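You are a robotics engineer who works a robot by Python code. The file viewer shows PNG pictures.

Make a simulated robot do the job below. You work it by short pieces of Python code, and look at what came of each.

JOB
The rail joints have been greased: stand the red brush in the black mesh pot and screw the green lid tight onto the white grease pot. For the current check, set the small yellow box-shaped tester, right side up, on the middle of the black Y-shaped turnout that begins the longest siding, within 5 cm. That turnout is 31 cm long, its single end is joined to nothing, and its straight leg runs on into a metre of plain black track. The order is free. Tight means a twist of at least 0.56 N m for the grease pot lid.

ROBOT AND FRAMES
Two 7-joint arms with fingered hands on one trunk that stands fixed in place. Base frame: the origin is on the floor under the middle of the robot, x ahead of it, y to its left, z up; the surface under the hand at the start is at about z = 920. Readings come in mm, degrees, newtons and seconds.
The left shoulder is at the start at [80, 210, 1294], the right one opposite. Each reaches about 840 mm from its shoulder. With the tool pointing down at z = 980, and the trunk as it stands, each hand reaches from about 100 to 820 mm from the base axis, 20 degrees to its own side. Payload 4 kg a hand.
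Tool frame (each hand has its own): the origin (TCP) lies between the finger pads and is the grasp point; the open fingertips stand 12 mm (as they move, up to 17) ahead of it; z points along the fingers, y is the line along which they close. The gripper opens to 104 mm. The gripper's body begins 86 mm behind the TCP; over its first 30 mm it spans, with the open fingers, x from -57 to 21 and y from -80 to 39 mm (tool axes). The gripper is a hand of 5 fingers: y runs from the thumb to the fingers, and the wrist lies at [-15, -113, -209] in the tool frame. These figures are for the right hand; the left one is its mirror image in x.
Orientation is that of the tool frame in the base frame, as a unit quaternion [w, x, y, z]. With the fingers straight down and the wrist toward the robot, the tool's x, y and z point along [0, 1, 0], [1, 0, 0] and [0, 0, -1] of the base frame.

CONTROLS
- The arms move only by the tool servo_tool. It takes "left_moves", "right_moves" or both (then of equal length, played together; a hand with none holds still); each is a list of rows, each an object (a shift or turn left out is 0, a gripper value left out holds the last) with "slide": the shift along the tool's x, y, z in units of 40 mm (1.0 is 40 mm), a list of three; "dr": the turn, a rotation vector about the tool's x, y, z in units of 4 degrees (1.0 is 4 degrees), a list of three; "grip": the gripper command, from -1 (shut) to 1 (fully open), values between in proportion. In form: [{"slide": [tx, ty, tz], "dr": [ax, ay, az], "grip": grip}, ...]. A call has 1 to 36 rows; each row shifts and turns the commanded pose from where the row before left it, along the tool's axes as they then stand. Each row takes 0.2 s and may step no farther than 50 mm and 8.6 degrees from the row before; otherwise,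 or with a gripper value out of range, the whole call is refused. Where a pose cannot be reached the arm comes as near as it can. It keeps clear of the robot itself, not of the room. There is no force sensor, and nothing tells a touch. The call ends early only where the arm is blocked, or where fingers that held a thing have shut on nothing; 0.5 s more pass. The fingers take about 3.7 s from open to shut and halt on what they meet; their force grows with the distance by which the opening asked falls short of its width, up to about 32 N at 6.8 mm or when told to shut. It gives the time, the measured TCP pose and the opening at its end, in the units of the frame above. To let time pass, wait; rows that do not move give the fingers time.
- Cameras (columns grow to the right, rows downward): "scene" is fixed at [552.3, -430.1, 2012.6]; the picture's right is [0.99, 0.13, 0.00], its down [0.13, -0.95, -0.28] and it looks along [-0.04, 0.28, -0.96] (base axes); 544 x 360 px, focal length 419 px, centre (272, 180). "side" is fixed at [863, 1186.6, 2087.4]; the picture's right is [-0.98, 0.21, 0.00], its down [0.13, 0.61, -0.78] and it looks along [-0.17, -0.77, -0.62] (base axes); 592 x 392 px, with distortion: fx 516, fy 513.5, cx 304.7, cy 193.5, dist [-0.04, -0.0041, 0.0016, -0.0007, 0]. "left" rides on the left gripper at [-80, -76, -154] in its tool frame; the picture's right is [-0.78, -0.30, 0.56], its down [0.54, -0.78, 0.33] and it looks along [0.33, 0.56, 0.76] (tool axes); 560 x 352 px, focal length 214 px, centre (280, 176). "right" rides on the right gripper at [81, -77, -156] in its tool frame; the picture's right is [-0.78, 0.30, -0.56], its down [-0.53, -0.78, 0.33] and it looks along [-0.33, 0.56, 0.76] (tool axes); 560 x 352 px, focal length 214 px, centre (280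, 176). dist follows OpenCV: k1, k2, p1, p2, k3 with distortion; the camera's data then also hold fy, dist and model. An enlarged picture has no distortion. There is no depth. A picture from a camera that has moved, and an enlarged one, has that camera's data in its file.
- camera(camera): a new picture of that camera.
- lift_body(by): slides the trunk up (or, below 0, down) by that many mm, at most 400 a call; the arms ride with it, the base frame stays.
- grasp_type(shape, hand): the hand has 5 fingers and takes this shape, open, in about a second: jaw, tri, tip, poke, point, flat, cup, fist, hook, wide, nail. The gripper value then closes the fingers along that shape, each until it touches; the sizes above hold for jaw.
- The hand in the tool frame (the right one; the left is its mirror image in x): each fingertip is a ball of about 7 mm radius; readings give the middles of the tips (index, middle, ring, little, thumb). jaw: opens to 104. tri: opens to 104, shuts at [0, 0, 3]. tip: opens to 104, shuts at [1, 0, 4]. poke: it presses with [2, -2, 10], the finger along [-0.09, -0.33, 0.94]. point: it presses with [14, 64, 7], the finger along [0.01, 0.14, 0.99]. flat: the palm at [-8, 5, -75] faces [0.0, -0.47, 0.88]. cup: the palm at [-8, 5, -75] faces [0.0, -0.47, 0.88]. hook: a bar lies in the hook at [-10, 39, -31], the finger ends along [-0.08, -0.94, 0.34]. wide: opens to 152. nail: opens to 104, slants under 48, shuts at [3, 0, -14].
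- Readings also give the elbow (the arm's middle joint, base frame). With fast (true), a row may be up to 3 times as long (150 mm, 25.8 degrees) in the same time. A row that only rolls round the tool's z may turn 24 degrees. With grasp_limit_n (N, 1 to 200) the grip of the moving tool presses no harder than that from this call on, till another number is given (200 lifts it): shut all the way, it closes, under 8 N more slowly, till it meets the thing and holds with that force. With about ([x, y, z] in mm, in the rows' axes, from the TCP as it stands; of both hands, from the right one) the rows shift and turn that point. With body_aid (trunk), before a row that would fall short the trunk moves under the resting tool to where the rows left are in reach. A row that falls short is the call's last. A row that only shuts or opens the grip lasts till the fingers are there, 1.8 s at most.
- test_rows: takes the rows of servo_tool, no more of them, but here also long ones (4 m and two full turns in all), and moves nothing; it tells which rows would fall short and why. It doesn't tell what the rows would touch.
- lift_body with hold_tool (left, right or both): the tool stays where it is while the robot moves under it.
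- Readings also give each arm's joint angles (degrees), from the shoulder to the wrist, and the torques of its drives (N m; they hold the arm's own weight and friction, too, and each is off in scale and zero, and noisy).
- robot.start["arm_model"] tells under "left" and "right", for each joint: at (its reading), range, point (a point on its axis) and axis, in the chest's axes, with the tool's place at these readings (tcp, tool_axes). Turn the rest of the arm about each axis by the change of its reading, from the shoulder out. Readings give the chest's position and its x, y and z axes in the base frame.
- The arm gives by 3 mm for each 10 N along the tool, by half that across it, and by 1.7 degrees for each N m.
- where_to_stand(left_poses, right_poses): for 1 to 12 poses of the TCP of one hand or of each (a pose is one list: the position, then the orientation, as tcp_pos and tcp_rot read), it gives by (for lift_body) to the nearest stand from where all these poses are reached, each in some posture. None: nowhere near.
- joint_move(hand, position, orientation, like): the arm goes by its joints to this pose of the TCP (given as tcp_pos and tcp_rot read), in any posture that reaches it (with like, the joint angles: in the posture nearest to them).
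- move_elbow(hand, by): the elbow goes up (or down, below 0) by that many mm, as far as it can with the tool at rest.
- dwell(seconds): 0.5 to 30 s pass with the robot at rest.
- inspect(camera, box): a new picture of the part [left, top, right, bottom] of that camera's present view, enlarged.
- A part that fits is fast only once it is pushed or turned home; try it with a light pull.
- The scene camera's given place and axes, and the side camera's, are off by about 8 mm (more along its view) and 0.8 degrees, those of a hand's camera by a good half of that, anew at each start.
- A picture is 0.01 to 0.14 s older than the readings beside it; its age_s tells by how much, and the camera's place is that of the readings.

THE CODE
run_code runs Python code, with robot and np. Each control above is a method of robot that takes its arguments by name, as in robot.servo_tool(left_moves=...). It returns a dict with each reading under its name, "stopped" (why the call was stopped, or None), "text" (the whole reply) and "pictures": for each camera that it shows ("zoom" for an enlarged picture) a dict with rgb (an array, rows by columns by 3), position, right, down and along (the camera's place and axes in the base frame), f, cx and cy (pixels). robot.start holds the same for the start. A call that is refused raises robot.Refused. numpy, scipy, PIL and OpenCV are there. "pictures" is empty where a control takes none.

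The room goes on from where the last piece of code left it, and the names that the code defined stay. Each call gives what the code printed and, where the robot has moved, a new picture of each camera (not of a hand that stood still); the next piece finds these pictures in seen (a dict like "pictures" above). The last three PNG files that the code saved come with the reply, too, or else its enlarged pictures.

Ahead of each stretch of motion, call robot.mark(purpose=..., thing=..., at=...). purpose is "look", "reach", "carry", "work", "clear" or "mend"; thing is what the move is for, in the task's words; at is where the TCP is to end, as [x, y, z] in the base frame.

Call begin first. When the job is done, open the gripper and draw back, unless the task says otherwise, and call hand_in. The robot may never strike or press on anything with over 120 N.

Request:
begin()

```text
The code runs in /workdir/runs/start0.
clock: 0.0
left_tcp_pos: [486.6, 78.2, 1256.3]
left_tcp_rot: [-0.001, 0.706, 0.708, -0.001]
left_width: 103.6
left_shape: jaw
left_fingertips: [[-5.6, 57.8, 2.6], [11.0, 58.9, 4.4], [27.7, 60.2, -0.3], [43.0, 57.5, -19.1], [0.9, -59.0, 2.1]]
left_joint angles: [21.9, 92.2, -52.6, 99.1, 59.1, -113.5, 60.2]
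left_joint torques: [-0.16, 12.69, 4.32, -0.03, -0.61, 0.29, -0.06]
left_elbow: [354.2, 338.0, 1293.0]
right_tcp_pos: [421.0, -322.5, 1232.4]
right_tcp_rot: [0.0, 0.708, 0.707, -0.001]
right_width: 103.7
right_shape: jaw
right_fingertips: [[6.4, 58.5, 2.5], [-10.2, 59.4, 3.1], [-28.2, 59.0, -0.5], [-42.9, 57.6, -19.2], [-0.2, -58.5, 1.9]]
right_joint angles: [62.9, 73.6, -34.8, 112.8, 67.2, -115.4, 24.9]
right_joint torques: [-0.59, 10.29, 4.34, 0.22, -0.28, 1.06, -0.15]
right_elbow: [199.9, -468.3, 1195.5]
trunk travel left (down, up): [-669.0, 171.0]
chest position: [4.0, 0.4, 1293.7]
chest axes: [[1.0, 0.0, -0.0026], [0.0, 1.0, 0.0008], [0.0026, -0.0008, 1.0]]
at 0 s; pictures: scene, right, left, side
```

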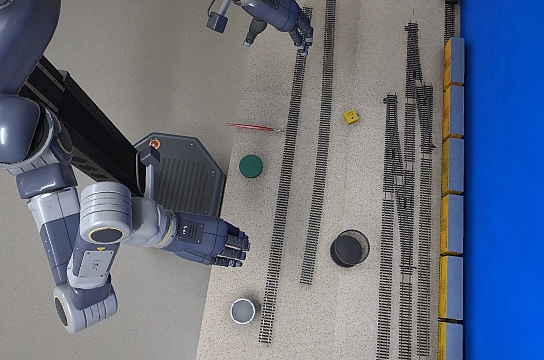

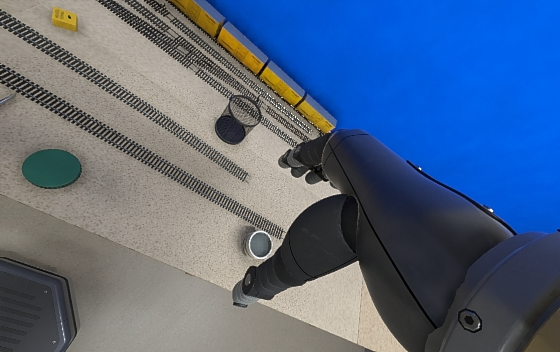

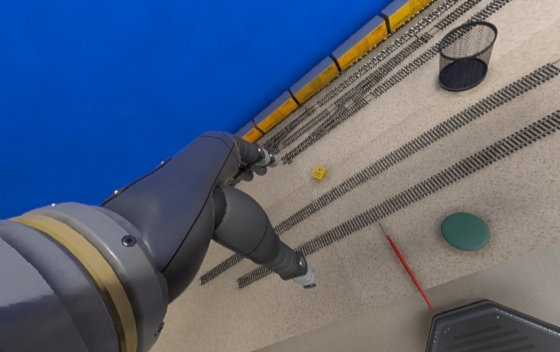

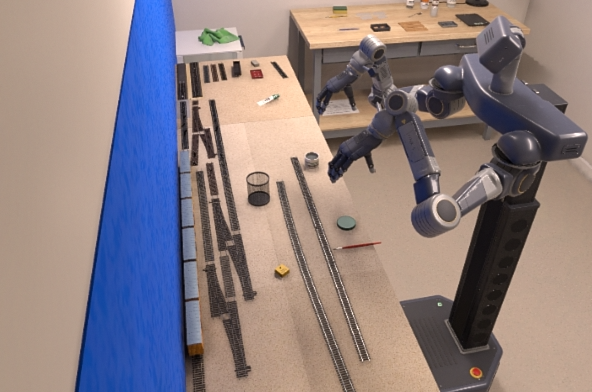

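```python
from PIL import Image
import json
print(robot.start.keys())
print(robot.start['arm_model'])
for k,v in robot.start['pictures'].items():
    print(k,{a:b for a,b in v.items() if a!='rgb'})
def save(p,name,scale=1):
    im=Image.fromarray(np.asarray(p['rgb']).astype('uint8'))
    if scale!=1: im=im.resize((int(im.width*scale),int(im.height*scale)),Image.LANCZOS)
    im.save(name)
r=robot.inspect(camera='scene',box=[330,0,480,180]); z1=r['pictures']['zoom']; print({a:b for a,b in z1.items() if a!='rgb'}, z1['rgb'].shape)
r=robot.inspect(camera='scene',box=[330,150,480,360]); z2=r['pictures']['zoom']
r=robot.inspect(camera='side',box=[160,200,320,392]); z3=r['pictures']['zoom']
```

```text
dict_keys(['stopped', 'text', 'clock', 'left_tcp_pos', 'left_tcp_rot', 'left_width', 'left_shape', 'left_fingertips', 'left_joint angles', 'left_joint torques', 'left_elbow', 'right_tcp_pos', 'right_tcp_rot', 'right_width', 'right_shape', 'right_fingertips', 'right_joint angles', 'right_joint torques', 'right_elbow', 'trunk travel left (down, up)', 'chest position', 'chest axes', 'pictures', 'arm_model'])
{'left': {'at': [21.93, 92.17, -52.61, 99.13, 59.1, -113.51, 60.18], 'range': [[-107.0, 107.0], [-66.0, 124.0], [-147.0, 147.0], [2.0, 147.0], [-164.0, 164.0], [-115.0, 115.0], [-172.0, 172.0]], 'point': [[76.5, 211.0, 70.1], [76.7, 211.0, 0.1], [160.1, 244.6, 3.7], [349.2, 337.8, 0.0], [341.9, 256.5, 54.3], [367.1, 94.4, 175.5], [409.4, 94.4, 119.7]], 'axis': [[-0.0026, 0.0008, 1.0], [0.3735, -0.9276, 0.0017], [-0.9269, -0.3732, -0.04], [0.2568, -0.5527, -0.7929], [-0.1233, 0.7949, -0.594], [-0.6907, -0.4986, -0.5239], [-0.6043, 0.0, 0.7968]], 'slides': [False, False, False, False, False, False, False], 'tcp': [481.2, 79.3, -33.4], 'tool_axes': [[-0.0013, 1.0, -0.0009], [1.0,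 0.0013, 0.0031], [0.0031, -0.0009, -1.0]]}, 'right': {'at': [62.87, 73.64, -34.77, 112.81, 67.23, -115.37, 24.94], 'range': [[-107.0, 107.0], [-66.0, 124.0], [-147.0, 147.0], [2.0, 147.0], [-164.0, 164.0], [-115.0, 115.0], [-172.0, 172.0]], 'point': [[76.5, -209.0, 70.5], [76.7, -209.0, 0.5], [116.1, -285.9, -24.7], [195.9, -466.4, -99.3], [220.9, -414.4, -20.0], [301.1, -336.6, 150.7], [343.4, -336.6, 94.9]], 'axis': [[0.0026, -0.0008, -1.0], [-0.89, -0.456, -0.002], [0.4383, -0.8541, -0.2799], [-0.6592, -0.5172, 0.5458], [0.3933, 0.3816, 0.8365], [0.3357, -0.9066, 0.2557], [0.6048, -0.0006, -0.7963]], 'slides': [False, False, False, False, False, False, False], 'tcp': [415.4, -321.7, -58.1], 'tool_axes': [[0.0001, 1.0, -0.0007], [1.0, -0.0001, 0.0038], [0.0038, -0.0007, -1.0]]}}
scene {'position': array([ 552.3, -430.1, 2012.6]), 'right': array([0.9909, 0.1344, 0.    ]), 'down': array([ 0.129 , -0.9508, -0.2816]), 'along': array([-0.0379,  0.2791, -0.9595]), 'f': 418.8, 'cx': 272.0, 'cy': 180.0, 'age_s': 0.046}
right {'position': array([ 344. , -243.3, 1389.2]), 'right': array([ 0.2966, -0.7764,  0.5561]), 'down': array([-0.7771, -0.5347, -0.3319]), 'along': array([ 0.555 , -0.3336, -0.762 ]), 'f': 213.8, 'cx': 280.0, 'cy': 176.0, 'age_s': 0.044}
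left {'position': array([ 4.1180e+02, -1.0000e+00,  1.4122e+03]), 'right': array([-0.2971, -0.776 , -0.5562]), 'down': array([-0.7785,  0.5342, -0.3295]), 'along': array([ 0.5529,  0.3351, -0.7629]), 'f': 213.8, 'cx': 280.0, 'cy': 176.0, 'age_s': 0.029}
side {'position': array([ 863. , 1186.6, 2087.4]), 'right': array([-0.9771,  0.2129,  0.    ]), 'down': array([ 0.132 ,  0.6056, -0.7847]), 'along': array([-0.1671, -0.7668, -0.6198]), 'f': 516.0, 'cx': 304.7, 'cy': 193.5, 'fy': 513.5, 'dist': array([-0.04  , -0.0041,  0.0016, -0.0007,  0.    ]), 'model': 'radial', 'age_s': 0.042}
{'position': array([ 552.3, -430.1, 2012.6]), 'right': array([0.9909, 0.1344, 0.    ]), 'down': array([ 0.129 , -0.9508, -0.2816]), 'along': array([-0.0379,  0.2791, -0.9595]), 'f': 837.6, 'cx': 6.0, 'cy': 360.0, 'age_s': 0.046} (360, 544, 3)
at 0 s; pictures: 002_zoom.png, 003_zoom.png, 004_zoom.png
```

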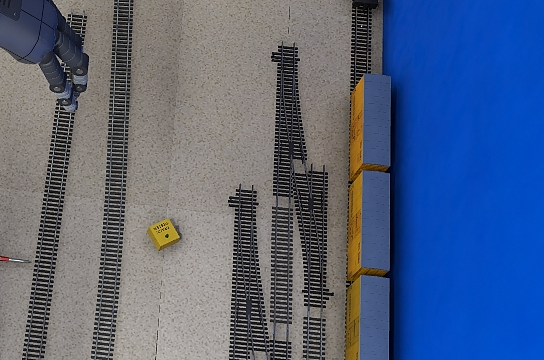

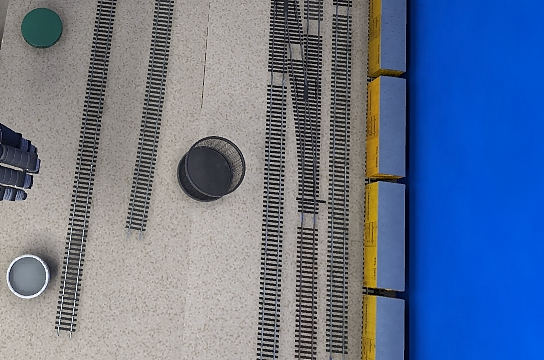

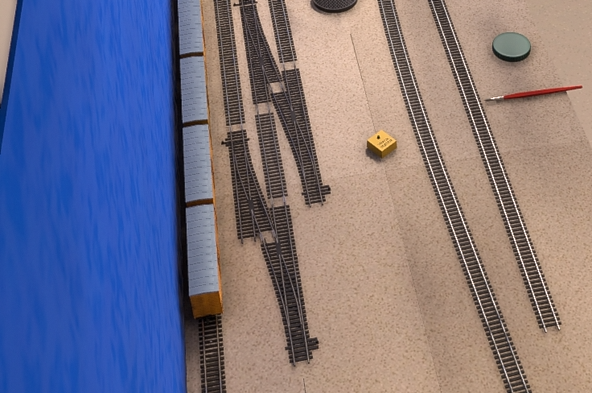

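```python
import cv2
def ray(p,u,v):
    x=(u-p['cx'])/p['f']; y=(v-p['cy'])/p.get('fy',p['f'])
    if 'dist' in p and p['dist'] is not None:
        K=np.array([[p['f'],0,p['cx']],[0,p.get('fy',p['f']),p['cy']],[0,0,1.]])
        x,y=cv2.undistortPoints(np.array([[[u,v]]],float),K,np.array(p['dist']))[0,0]
    d=np.array(p['along'])+x*np.array(p['right'])+y*np.array(p['down'])
    return np.array(p['position'],float),d/np.linalg.norm(d)
def onz(p,u,v,z):
    o,d=ray(p,u,v); return o+d*(z-o[2])/d[2]
def proj(p,P):
    P=np.asarray(P,float)-p['position']
    x=P@p['right']/(P@p['along']); y=P@p['down']/(P@p['along'])
    if 'dist' in p and p['dist'] is not None:
        k1,k2,p1,p2,k3=p['dist']; r2=x*x+y*y; s=1+k1*r2+k2*r2*r2+k3*r2**3
        x,y=x*s+2*p1*x*y+p2*(r2+2*x*x), y*s+p1*(r2+2*y*y)+2*p2*x*y
    return np.stack([p['cx']+p['f']*x,p['cy']+p.get('fy',p['f'])*y],-1)
def tri(obs):
    A=np.zeros((3,3));b=np.zeros(3);R=[]
    for p,u,v in obs:
        o,d=ray(p,u,v);M=np.eye(3)-np.outer(d,d);A+=M;b+=M@o;R.append((o,M))
    X=np.linalg.solve(A,b)
    return X,[round(float(np.linalg.norm(M@(X-o))),1) for o,M in R]
def zoom(cam,box):
    return robot.inspect(camera=cam,box=[float(b) for b in box])['pictures']['zoom']
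def ortho(ps,x0,x1,y0,y1,z,res=1.0):
    # image: columns = -y , rows = -x
    ys=np.arange(y1,y0,-res); xs=np.arange(x1,x0,-res)
    Y,X=np.meshgrid(ys,xs); P=np.stack([X,Y,np.full_like(X,z)],-1)
    out=np.zeros(X.shape+(3,),np.uint8)
    for p in ps:
        uv=proj(p,P).astype('float32')-0.5
        im=cv2.remap(np.asarray(p['rgb']).astype('uint8'),uv[...,0],uv[...,1],cv2.INTER_CUBIC)
        h,w=p['rgb'].shape[:2]
        m=(uv[...,0]>1)&(uv[...,0]<w-2)&(uv[...,1]>1)&(uv[...,1]<h-2)
        out[m]=im[m]
    return out
S=[zoom('scene',[350,t,470,t+80]) for t in (0,70,140,210,280)]
o=ortho(S,700,1050,-600,450,924,0.7)
Image.fromarray(o).save('o1.png')
D=[zoom('side',[160,t,280,t+80]) for t in (50,110,180,250,312)]
o=ortho(D,650,1100,-1500,500,924,1.2)
Image.fromarray(o).save('o2.png')
```

```text
at 0 s; pictures: o1.png, o2.png
```

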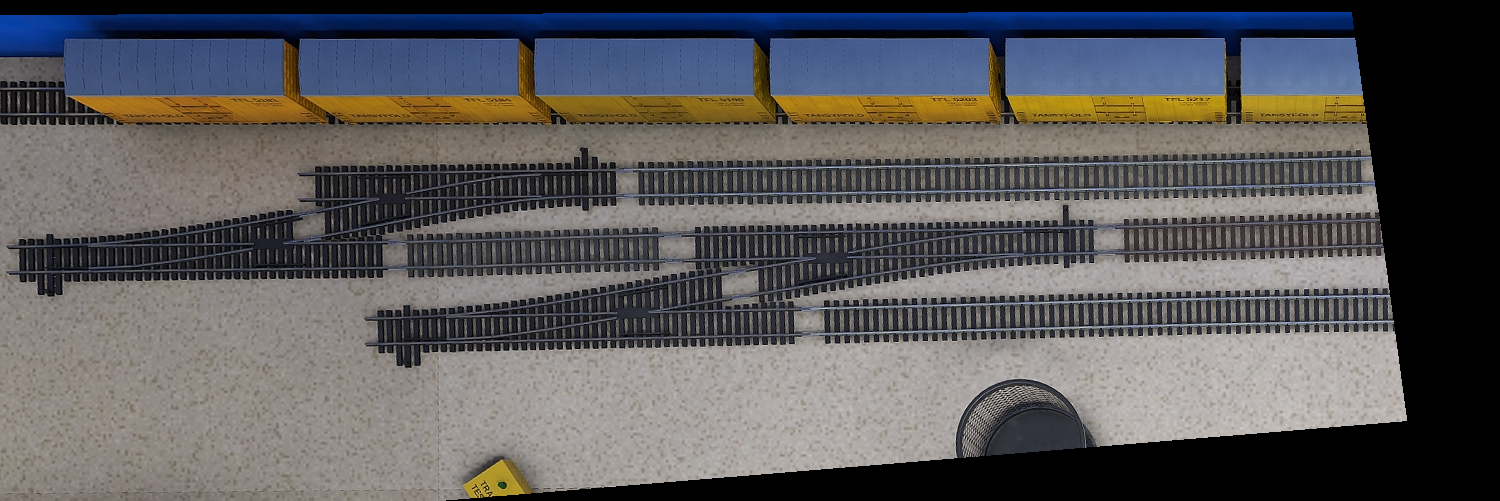

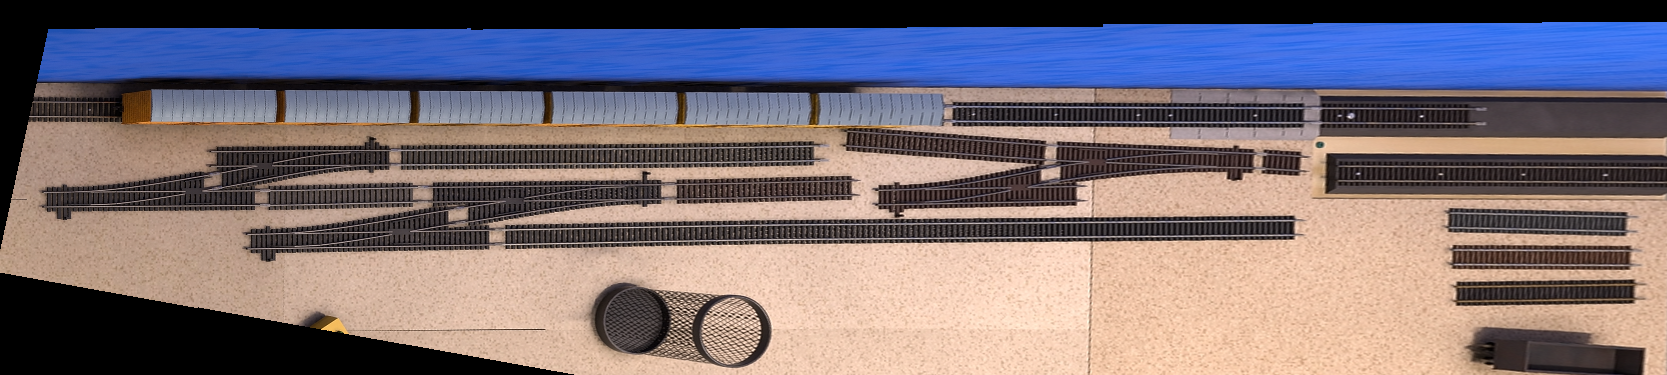

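```python
def zat(cam,P,w,pics=None):
    p=(pics or cur)[cam]; u,v=proj(p,P); h=w*p['rgb'].shape[0]/p['rgb'].shape[1]
    return zoom(cam,[u-w/2,v-h/2,u+w/2,v+h/2])
def sheet(ps,name,cols=2):
    W=max(p['rgb'].shape[1] for p in ps);H=max(p['rgb'].shape[0] for p in ps)
    W=600;H=400
    im=Image.new('RGB',(W*cols,H*((len(ps)+cols-1)//cols)))
    for i,p in enumerate(ps): im.paste(Image.fromarray(np.asarray(p['rgb']).astype('uint8')),(W*(i%cols),H*(i//cols)))
    im.save(name)
cur=dict(robot.start['pictures'])
sc=cur['scene']
est=dict(tester=onz(sc,351,117,935),lid=onz(sc,251,166,930),pot=onz(sc,243,311,950),mesh=onz(sc,350,248,970),brush=onz(sc,255,127,925))
print(est)
Z={}
for k in ['tester','lid','pot']:
    Z[k]=[zat('scene',est[k],70),zat('side',est[k],70),zat('right',est[k],90)]
    if k!='pot': Z[k].append(zat('left',est[k],90))
    sheet(Z[k],k+'.png')
```

```text
{'tester': array([704.5888978,  95.6715983, 935.       ]), 'lid': array([447.58303891, -83.53441911, 930.        ]), 'pot': array([ 485.18728144, -458.11121294,  950.        ]), 'mesh': array([ 726.12886131, -274.78044296,  970.        ]), 'brush': array([441.11290295,  33.69378034, 925.        ])}
Traceback (most recent call last):
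  File "code3", line 17, in <module>
    Z[k]=[zat('scene',est[k],70),zat('side',est[k],70),zat('right',est[k],90)]
                                                       ~~~^^^^^^^^^^^^^^^^^^^
  File "code3", line 4, in zat
    return zoom(cam,[u-w/2,v-h/2,u+w/2,v+h/2])
  File "code2", line 26, in zoom
    return robot.inspect(camera=cam,box=[float(b) for b in box])['pictures']['zoom']
           ~~~~~~~~~~~~~^^^^^^^^^^^^^^^^^^^^^^^^^^^^^^^^^^^^^^^^
Refused: -5.652803840468643 is not a number from 0 to 352
at 0 s; pictures: 015_zoom.png, 016_zoom.png
```

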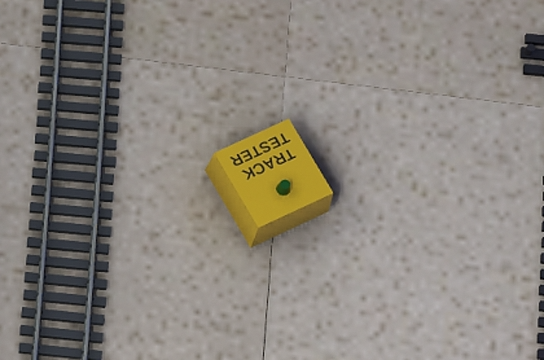

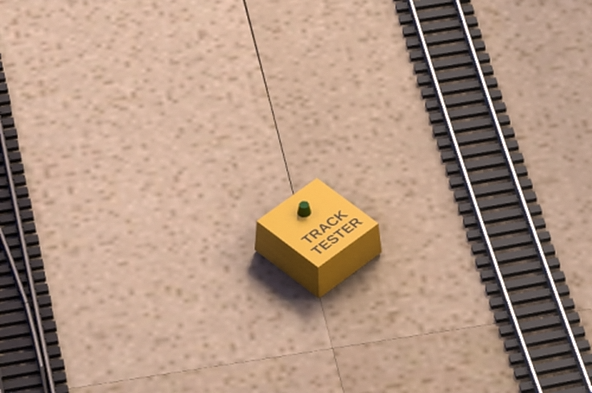

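```python
def zat(cam,P,w,pics=None):
    p=(pics or cur)[cam]; u,v=proj(p,P); H,W=p['rgb'].shape[:2]; h=w*H/W
    u=np.clip(u,w/2,W-w/2); v=np.clip(v,h/2+.01,H-h/2-.01)
    return zoom(cam,[u-w/2,v-h/2,u+w/2,v+h/2])
Z={}
for k in ['tester','lid','pot']:
    Z[k]=[zat('scene',est[k],60),zat('side',est[k],60),zat('right',est[k],90)]
    if k!='pot': Z[k].append(zat('left',est[k],90))
    sheet(Z[k],k+'.png')
```

```text
at 0 s; pictures: tester.png, lid.png, pot.png
```

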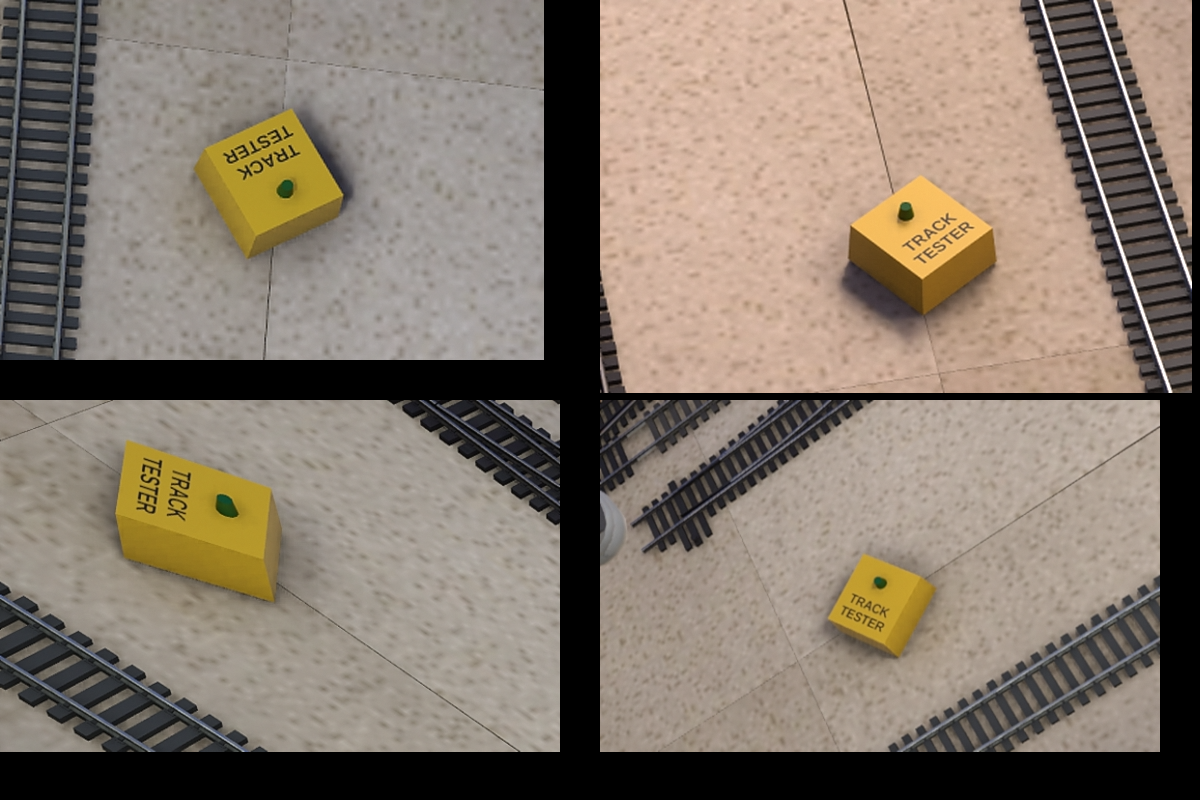

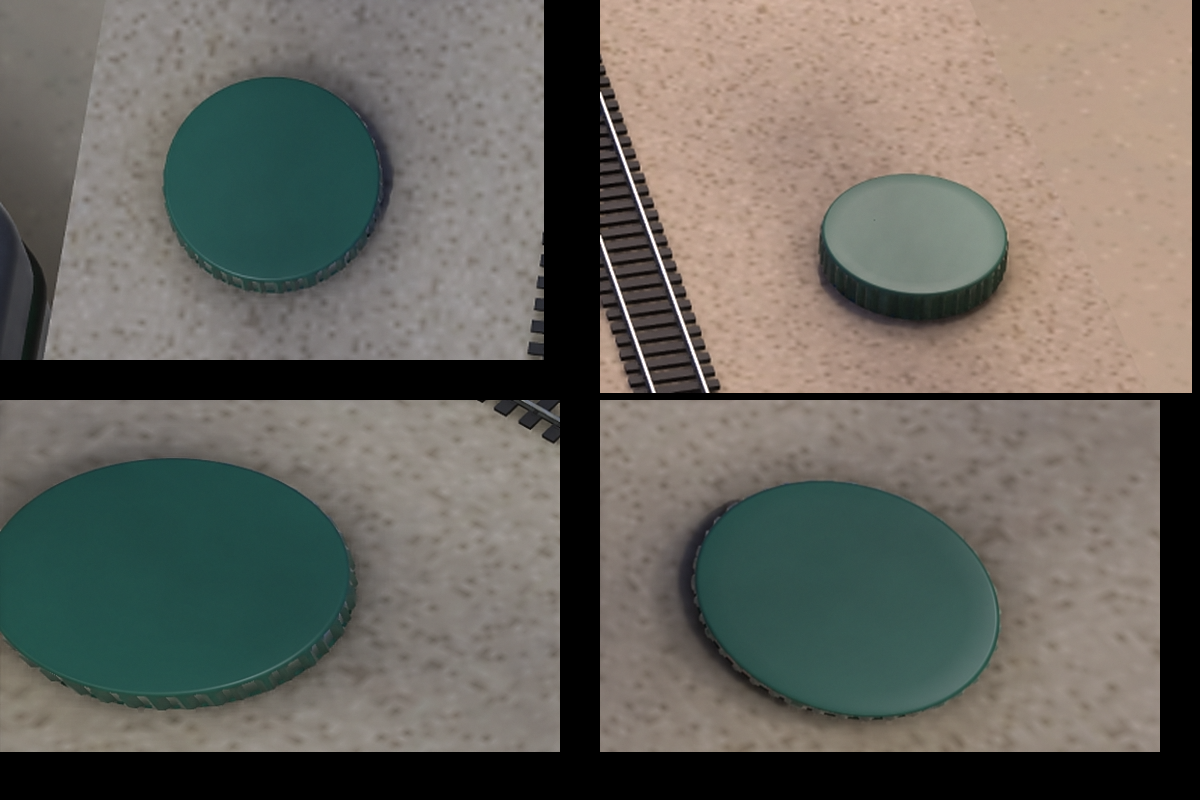

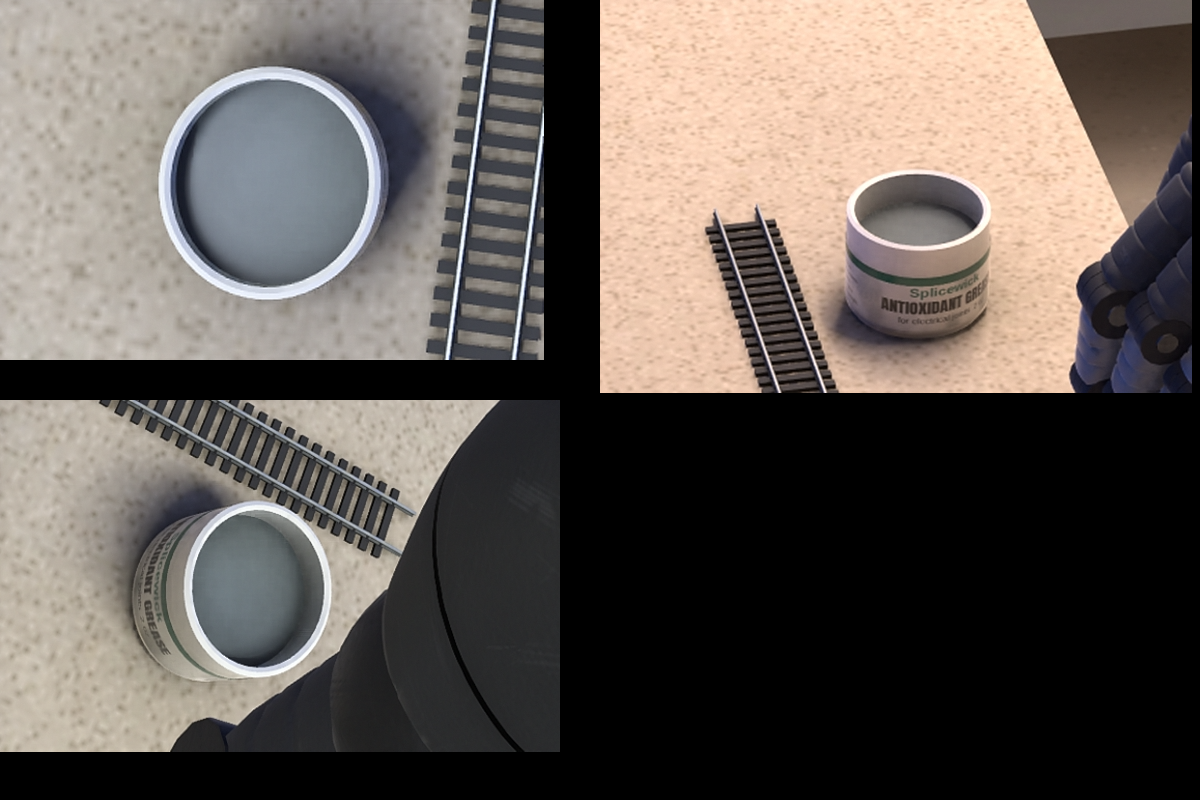

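```python
Z['brush']=[zat('scene',est['brush'],80),zat('side',est['brush'],70),zat('right',est['brush'],120),zat('left',est['brush'],160)]
sheet(Z['brush'],'brush.png')
Z['mesh']=[zat('scene',est['mesh'],80),zat('side',est['mesh'],80),zat('right',est['mesh'],120),zat('left',est['mesh'],160)]
sheet(Z['mesh'],'mesh.png')
Z['hands']=[zat('scene',[486,78,1256],130),zat('side',[486,78,1256],100),zat('scene',[421,-322,1232],130),zat('side',[421,-322,1232],100)]
sheet(Z['hands'],'hands.png')
```

```text
at 0 s; pictures: brush.png, mesh.png, hands.png
```

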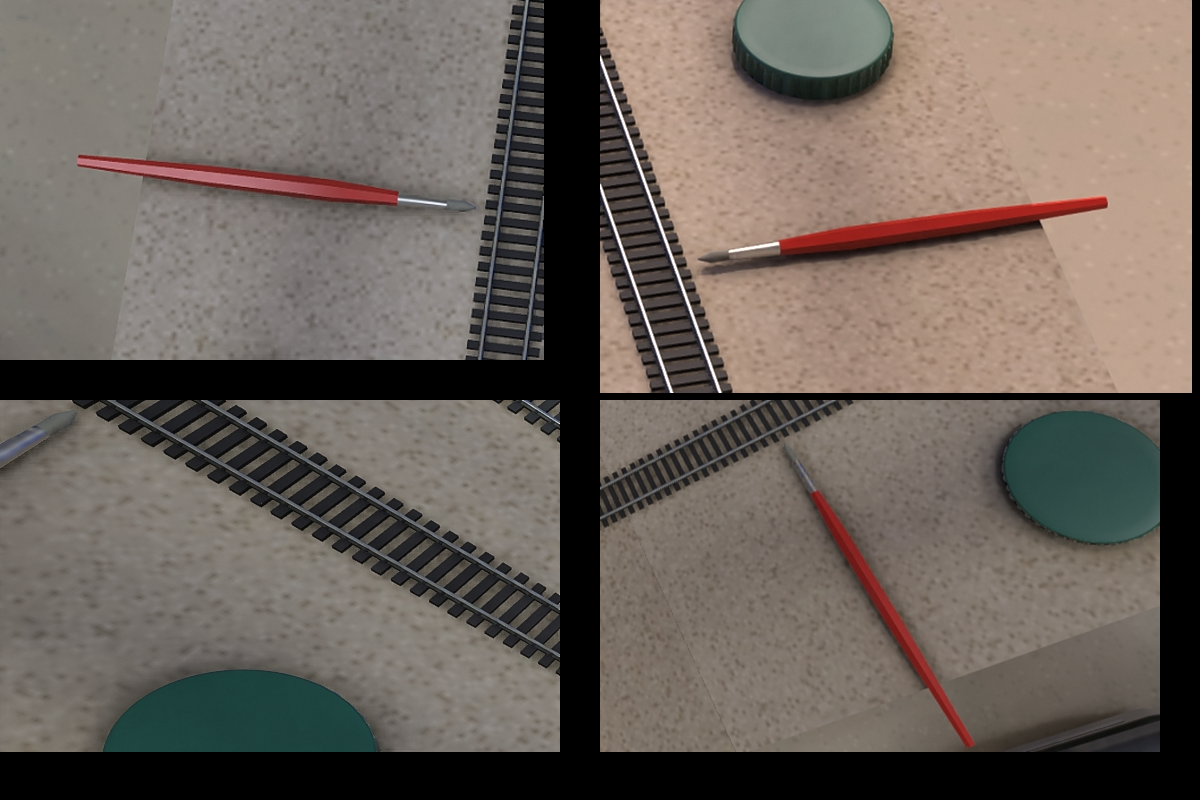

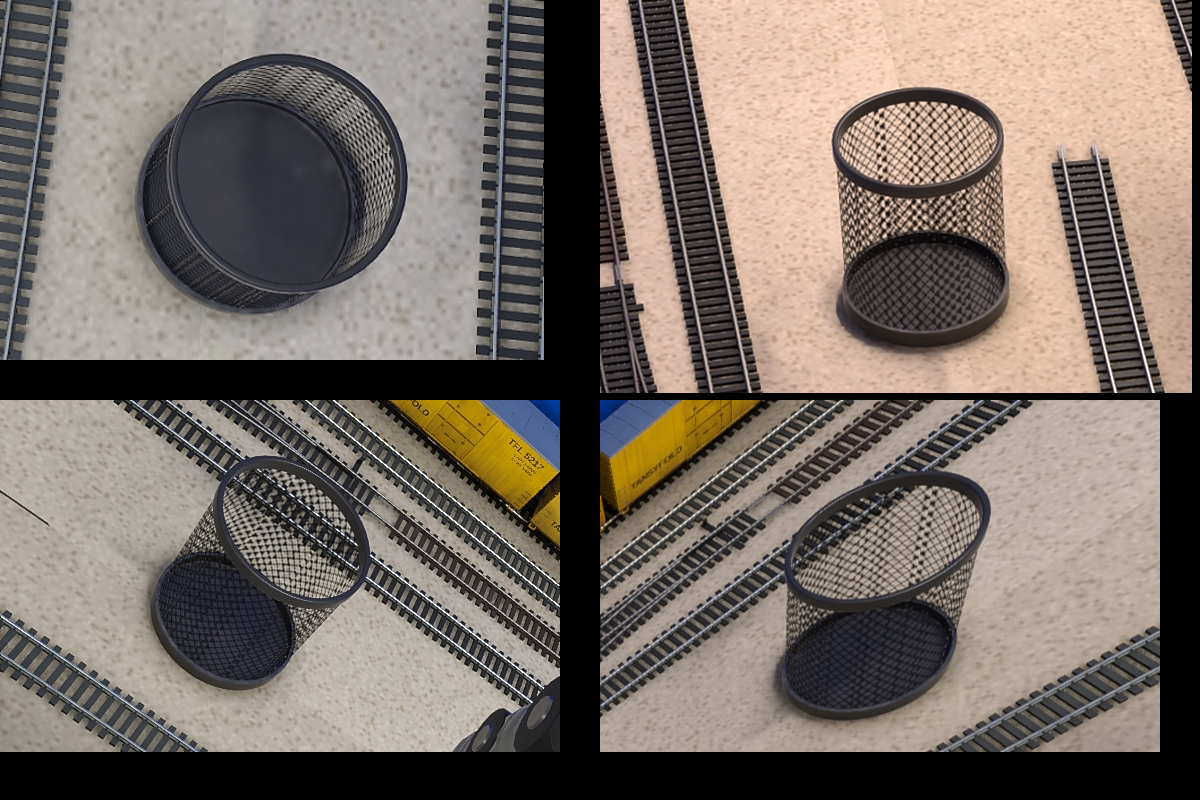

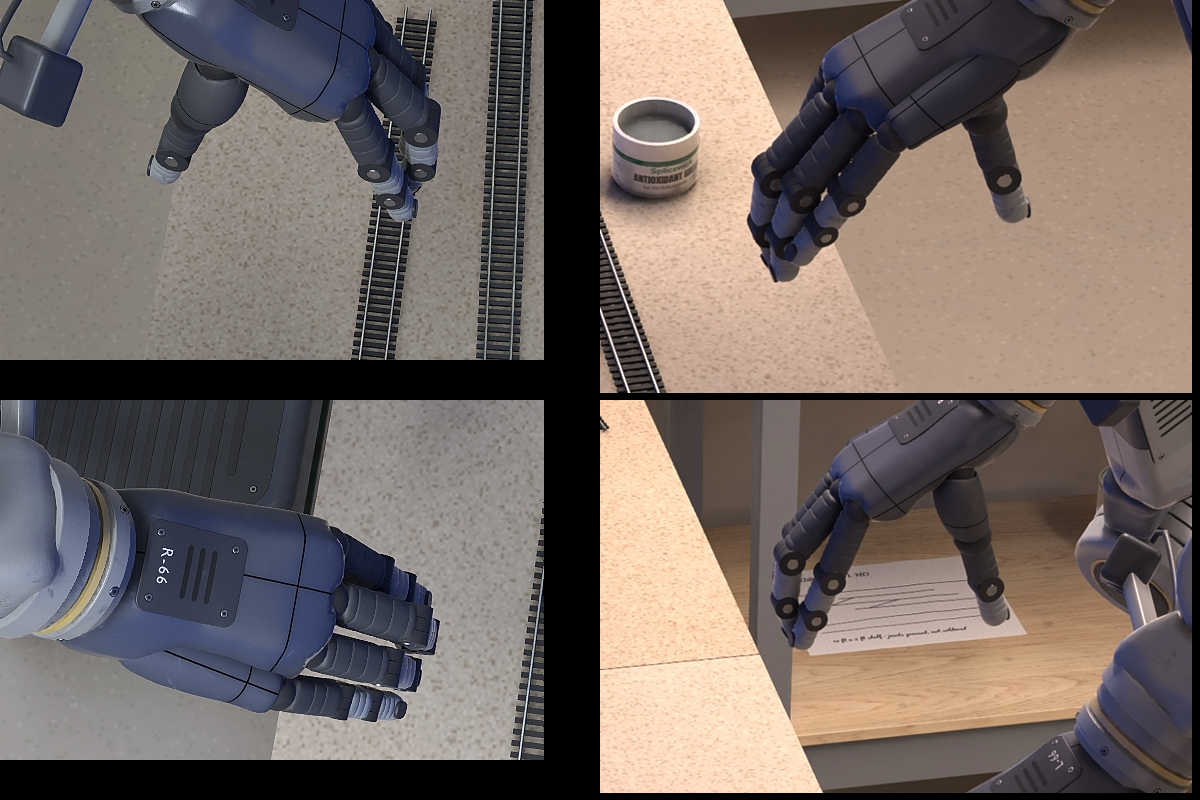

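```python
from scipy.spatial.transform import Rotation as Rot, Slerp
from scipy.optimize import least_squares
CAMS=['scene','side','right','left']
for k in Z:
    for p,c in zip(Z[k],CAMS if k!='hands' else ['scene','side','scene','side']): p['cam']=c
for c in cur: cur[c]['cam']=c
_z=zoom
def zoom(cam,box):
    p=robot.inspect(camera=cam,box=[float(b) for b in box])['pictures']['zoom']; p['cam']=cam; return p
# extra features: track ends
ends=dict(e1=[545,-535,924],e2=[625,-370,924],e3=[815,195,924],e4=[870,440,924],e5=[530,420,924])
Z['e1']=[zat(c,ends['e1'],w) for c,w in (('scene',60),('side',60),('right',70))]
Z['e2']=[zat(c,ends['e2'],w) for c,w in (('scene',60),('side',60),('right',70),('left',80))]
Z['e3']=[zat(c,ends['e3'],w) for c,w in (('scene',60),('side',60),('right',70),('left',60))]
for k in ('e1','e2','e3'): sheet(Z[k],k+'.png')
```

```text
at 0 s; pictures: e1.png, e2.png, e3.png
```

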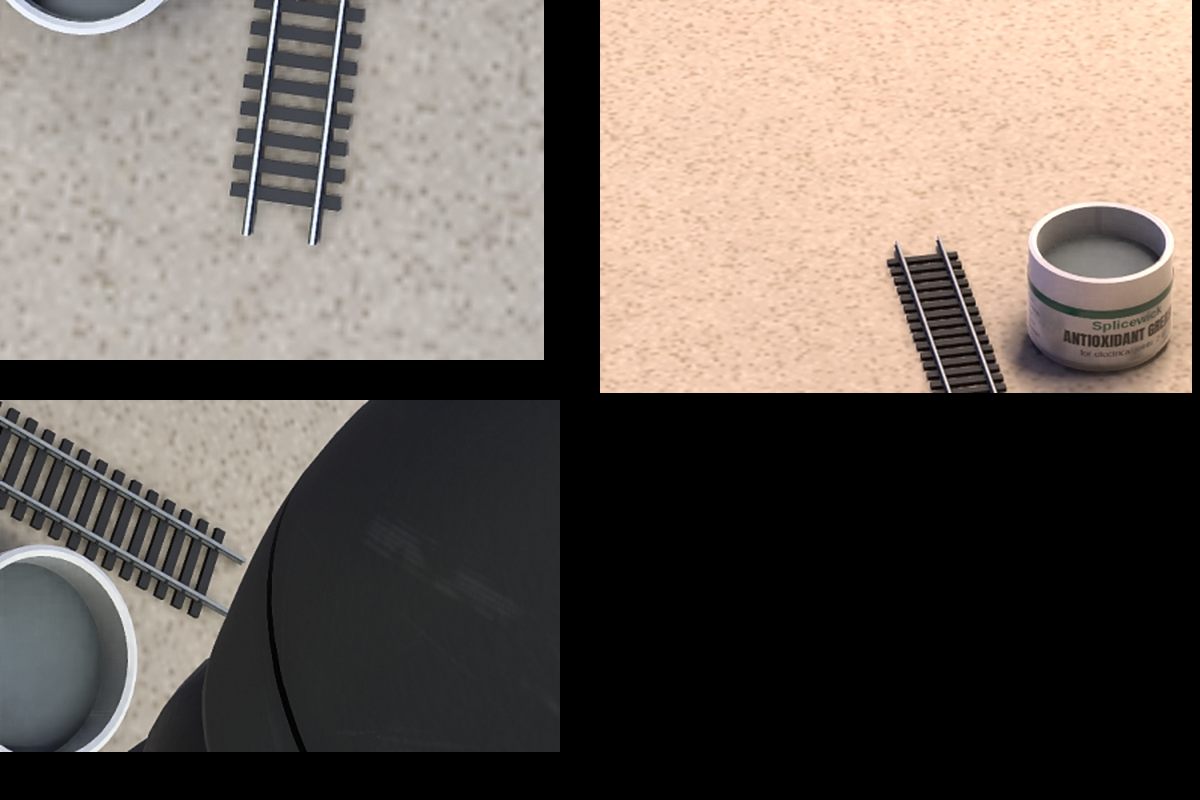

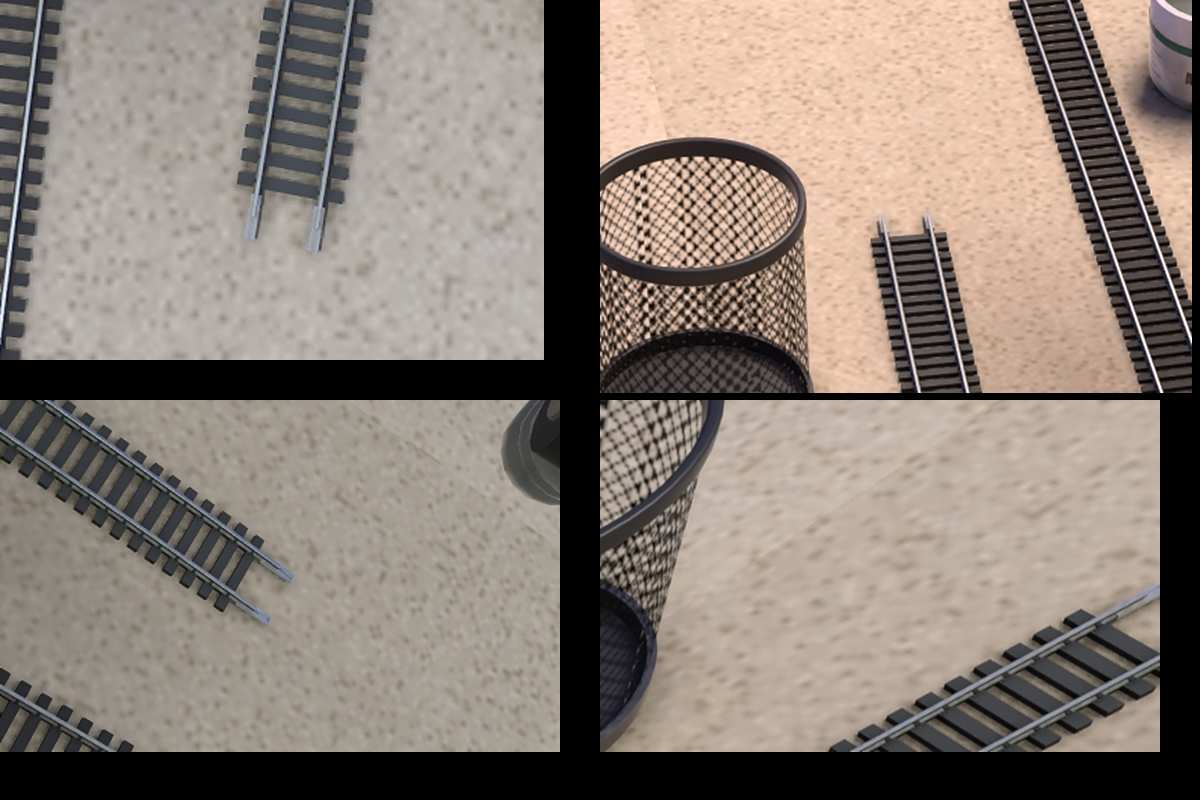

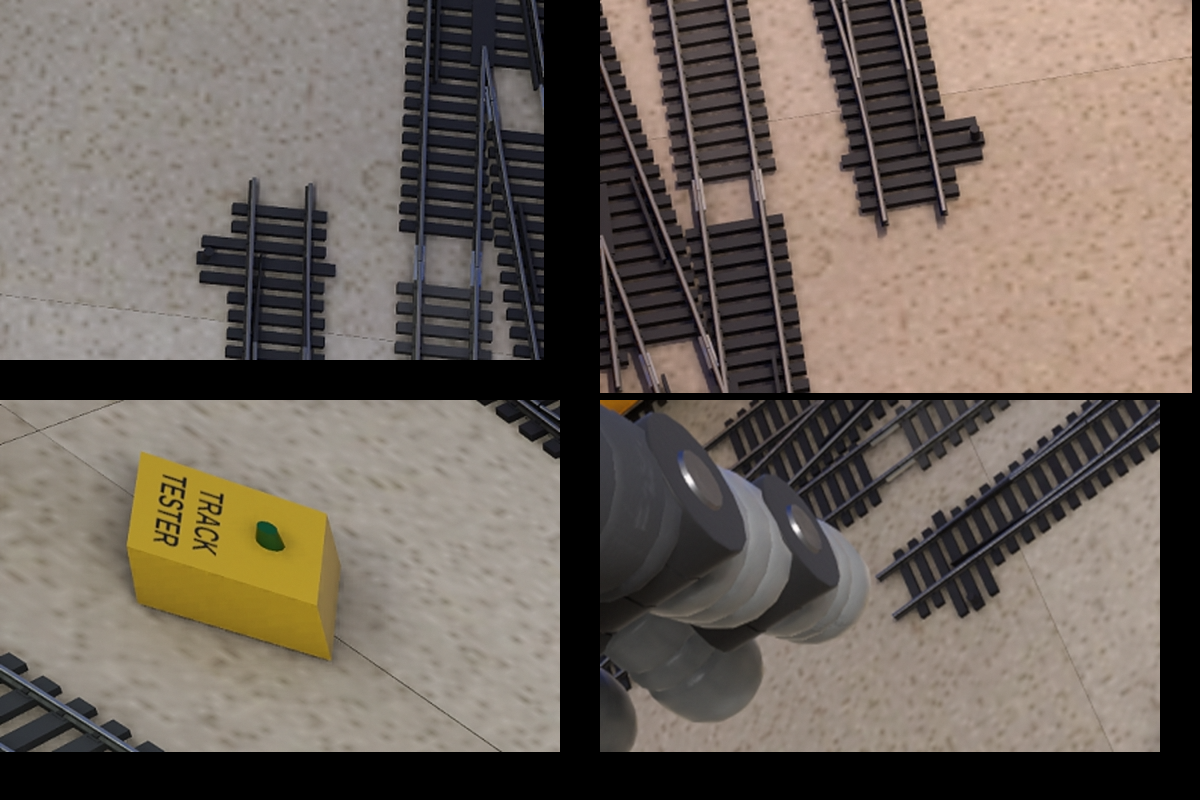

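```python
PT={}   # name -> list of (pic,u,v)
PH={}   # name -> (height over table, sigma)
def addp(name,key,*uvs,h=None):
    for uv in uvs:
        u,v=uv; i=int(u//600)+2*int(v//400)
        PT.setdefault(name,[]).append((Z[key][i],u%600,v%400))
    if h is not None: PH[name]=h
addp('tBL','tester',(292,109),(923,278),(127,441),(829,618))
addp('tBR','tester',(207,149),(993,227),(117,514),(887,642))
addp('tTR','tester',(257,236),(921,176),(264,560),(921,577))
addp('tTL','tester',(343,195),(851,226),(272,489),(863,554))
addp('tBRl','tester',(195,168),(996,261),(124,556),(899,657),h=(0,.5))
addp('tTRl','tester',(247,259),(274,601),(935,590),h=(0,.5))
addp('cross','tester',(287,60),(939,371),(52,423),(801,659),h=(0,.5))
addp('btip','brush',(476,207),(699,260),(785,444),(76,413))
addp('bfer','brush',(398,199),(780,247),(814,492))
addp('bend','brush',(78,160),(1107,202),(971,745))
addp('e1a','e1',(246,235),(938,238),h=(4.5,1))
addp('e1b','e1',(313,244),(896,242),(244,561),h=(4.5,1))
addp('e1c','e1',(230,195),(957,251),(197,618),h=(2,1))
addp('e2a','e2',(251,239),(926,210),(269,621),h=(3,1))
addp('e2b','e2',(314,251),(881,216),(292,579),h=(3,1))
addp('e2c','e2',(343,204),(870,238),(264,540),(1080,609),h=(2,1))
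addp('e3a','e3',(254,179),(944,213),(895,616),h=(4.5,1))
addp('e3b','e3',(311,184),(884,223),(878,578),h=(4.5,1))
CI={}
def addc(name,key,*uvs):
    for uv in uvs:
        u,v=uv; i=int(u//600)+2*int(v//400)
        CI.setdefault(name,[]).append((Z[key][i],u%600,v%400))
addc('lid','lid',(272,77),(165,180),(380,180),(272,280),(914,173),(821,234),(1006,234),(914,294),(175,458),(352,578),(160,695),(822,481),(696,578),(999,618),(870,716))
addc('pot','pot',(272,66),(159,183),(384,183),(270,299),(918,170),(846,210),(991,210),(918,250),(255,501),(184,588),(331,590),(258,677))
addc('mesh','mesh',(284,54),(168,168),(408,176),(290,293),(918,87),(833,140),(1003,135),(268,456),(370,560),(935,472),(991,510))
C0=dict(lid=[447,-83,935,32],pot=[485,-458,968,31],mesh=[722,-272,1020,42])
KN=[]  # known points (pic,u,v,P,sigma)
def corr(p,th):
    B=np.stack([p['right'],p['down'],p['along']],1)
    U,_,Vt=np.linalg.svd(B);B=U@Vt
    B2=B@Rot.from_rotvec(np.radians(th[3:])).as_matrix()
    q=dict(p); q['position']=p['position']+B@th[:3]; q['right'],q['down'],q['along']=B2.T
    return q
def BA(verbose=True):
    global TH,PTS,CIR,ZT
    pn=list(PT);cn=list(CI)
    x0=np.concatenate([np.zeros(24),[920]]+[tri(PT[n])[0] for n in pn]+[C0[n] for n in cn])
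    def f(x):
        th={c:x[6*i:6*i+6] for i,c in enumerate(CAMS)}; zt=x[24]; cache={}
        def cp(p):
            if id(p) not in cache: cache[id(p)]=corr(p,th[p['cam']])
            return cache[id(p)]
        r=[(zt-920)/3]
        for c in CAMS:
            s=[5,5,8,.5,.5,.5] if c in('scene','side') else [3,3,4,.3,.3,.3]
            r+=list(th[c]/s)
        k=25
        for n in pn:
            P=x[k:k+3];k+=3
            for p,u,v in PT[n]:
                q=cp(p); d=(P-q['position'])@q['along']
                r+=list((proj(q,P)-[u,v])*d/q['f']/0.5)
            if n in PH: r.append((P[2]-zt-PH[n][0])/PH[n][1])
        for n in cn:
            c=x[k:k+4];k+=4
            for p,u,v in CI[n]:
                P=onz(cp(p),u,v,c[2]); r.append((np.linalg.norm(P[:2]-c[:2])-c[3])/0.7)
        for p,u,v,P,s in KN:
            q=cp(p); d=(P-q['position'])@q['along']; r+=list((proj(q,P)-[u,v])*d/q['f']/s)
        return np.array(r)
    s=least_squares(f,x0,loss='soft_l1',f_scale=2,max_nfev=40); x=s.x
    sd=np.sqrt(np.diag(np.linalg.inv(s.jac.T@s.jac)))
    TH={c:x[6*i:6*i+6] for i,c in enumerate(CAMS)}; ZT=x[24]
    PTS={n:x[25+3*i:28+3*i] for i,n in enumerate(pn)}; k=25+3*len(pn)
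    CIR={n:x[k+4*i:k+4*i+4] for i,n in enumerate(cn)}
    if verbose:
        print('rms',np.sqrt(np.mean(s.fun**2)),'max',np.abs(s.fun).max(),'table',ZT,sd[24])
        for c in TH: print(c,TH[c].round(2))
        for i,n in enumerate(pn): print(n,PTS[n].round(1),sd[25+3*i:28+3*i].round(1))
        for i,n in enumerate(cn): print(n,CIR[n].round(1),sd[k+4*i:k+4*i+4].round(1))
np.set_printoptions(suppress=True,linewidth=160)
BA()
def C(p): return corr(p,TH[p['cam']])
```

```text
rms 0.5433406869392503 max 3.0449249802765834 table 919.8442444255176 2.468253501755881
scene [-3.4  -3.07 15.15  0.04 -0.09  0.11]
side [-2.24  1.04 -2.93  0.38  0.02 -0.31]
right [ 1.52 -0.83 11.66 -0.1   0.37 -0.28]
left [ -1.19   1.24 -12.18   0.29   0.16  -0.29]
tBL [700.9 120.2 935.6] [3.4 2.6 2.5]
tBR [675.8 103.1 935.6] [3.3 2.5 2.5]
tTR [693.8  76.8 935.3] [3.3 2.5 2.5]
tTL [719.   93.7 935.4] [3.4 2.5 2.5]
tBRl [675.  104.  920.4] [3.4 2.5 2.5]
tTRl [693.9  76.4 919.9] [3.4 2.5 2.5]
cross [700.7 144.3 920. ] [3.4 2.6 2.5]
btip [520.4  35.1 922.8] [3.2 2.4 2.6]
bfer [488.6  35.  923.3] [3.2 2.4 2.6]
bend [355.8  35.  921.5] [3.3 2.4 2.8]
e1a [ 531.4 -525.3  923.7] [3.4 3.3 2.6]
e1b [ 549.1 -525.2  924. ] [3.4 3.3 2.6]
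e1c [ 525.5 -516.2  922. ] [3.4 3.3 2.6]
e2a [ 613.6 -379.9  922.8] [3.4 2.9 2.5]
e2b [ 631.2 -380.8  922.4] [3.4 2.9 2.5]
e2c [ 637.8 -367.2  922.2] [3.4 2.9 2.5]
e3a [800.6 193.8 923.4] [3.6 2.8 2.5]
e3b [818.4 194.3 923.6] [3.6 2.8 2.5]
lid [442.9 -80.  930.4  31.9] [3.2 2.3 2.6 0.2]
pot [ 480.2 -450.6  963.4   29. ] [3.3 3.  2.5 0.2]
mesh [ 715.  -273.3 1017.6   40.7] [3.2 2.6 2.4 0.3]
at 0 s; pictures: none, as the robot has not moved
```

```python
from PIL import ImageDraw
st=dict(robot.start)
def Rq(q): return Rot.from_quat([q[1],q[2],q[3],q[0]]).as_matrix()
def qR(R): q=Rot.from_matrix(R).as_quat(); return [float(q[3]),float(q[0]),float(q[1]),float(q[2])]
def pose(h,s=None):
    s=s or st; return np.array(s[h+'_tcp_pos'],float),Rq(s[h+'_tcp_rot'])
def tips(h,s=None):
    s=s or st; p,R=pose(h,s); return p+np.array(s[h+'_fingertips'])@R.T
def over(p,Ps,rad=7,raw=True):
    im=Image.fromarray(np.asarray(p['rgb']).astype('uint8')); d=ImageDraw.Draw(im)
    for q,col in ([(p,'red')] if raw else [])+[(C(p),'lime')]:
        for P in Ps:
            u,v=proj(q,P); r=rad*q['f']/((P-q['position'])@q['along'])
            if r>0: d.ellipse([u-r,v-r,u+r,v+r],outline=col)
    o=dict(p);o['rgb']=np.array(im);return o
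tr,tl=tips('right'),tips('left')
Z['tips']=[zat('right',tr[4],80),zat('right',tr[0],80),zat('left',tl[4],80),zat('left',tl[0],80)]
sheet([over(p,np.vstack([tr,tl])) for p in Z['tips']],'a.png')
sheet([over(p,np.vstack([tr,tl])) for p in Z['hands']],'b.png')
```

```text
at 0 s; pictures: a.png, b.png
```

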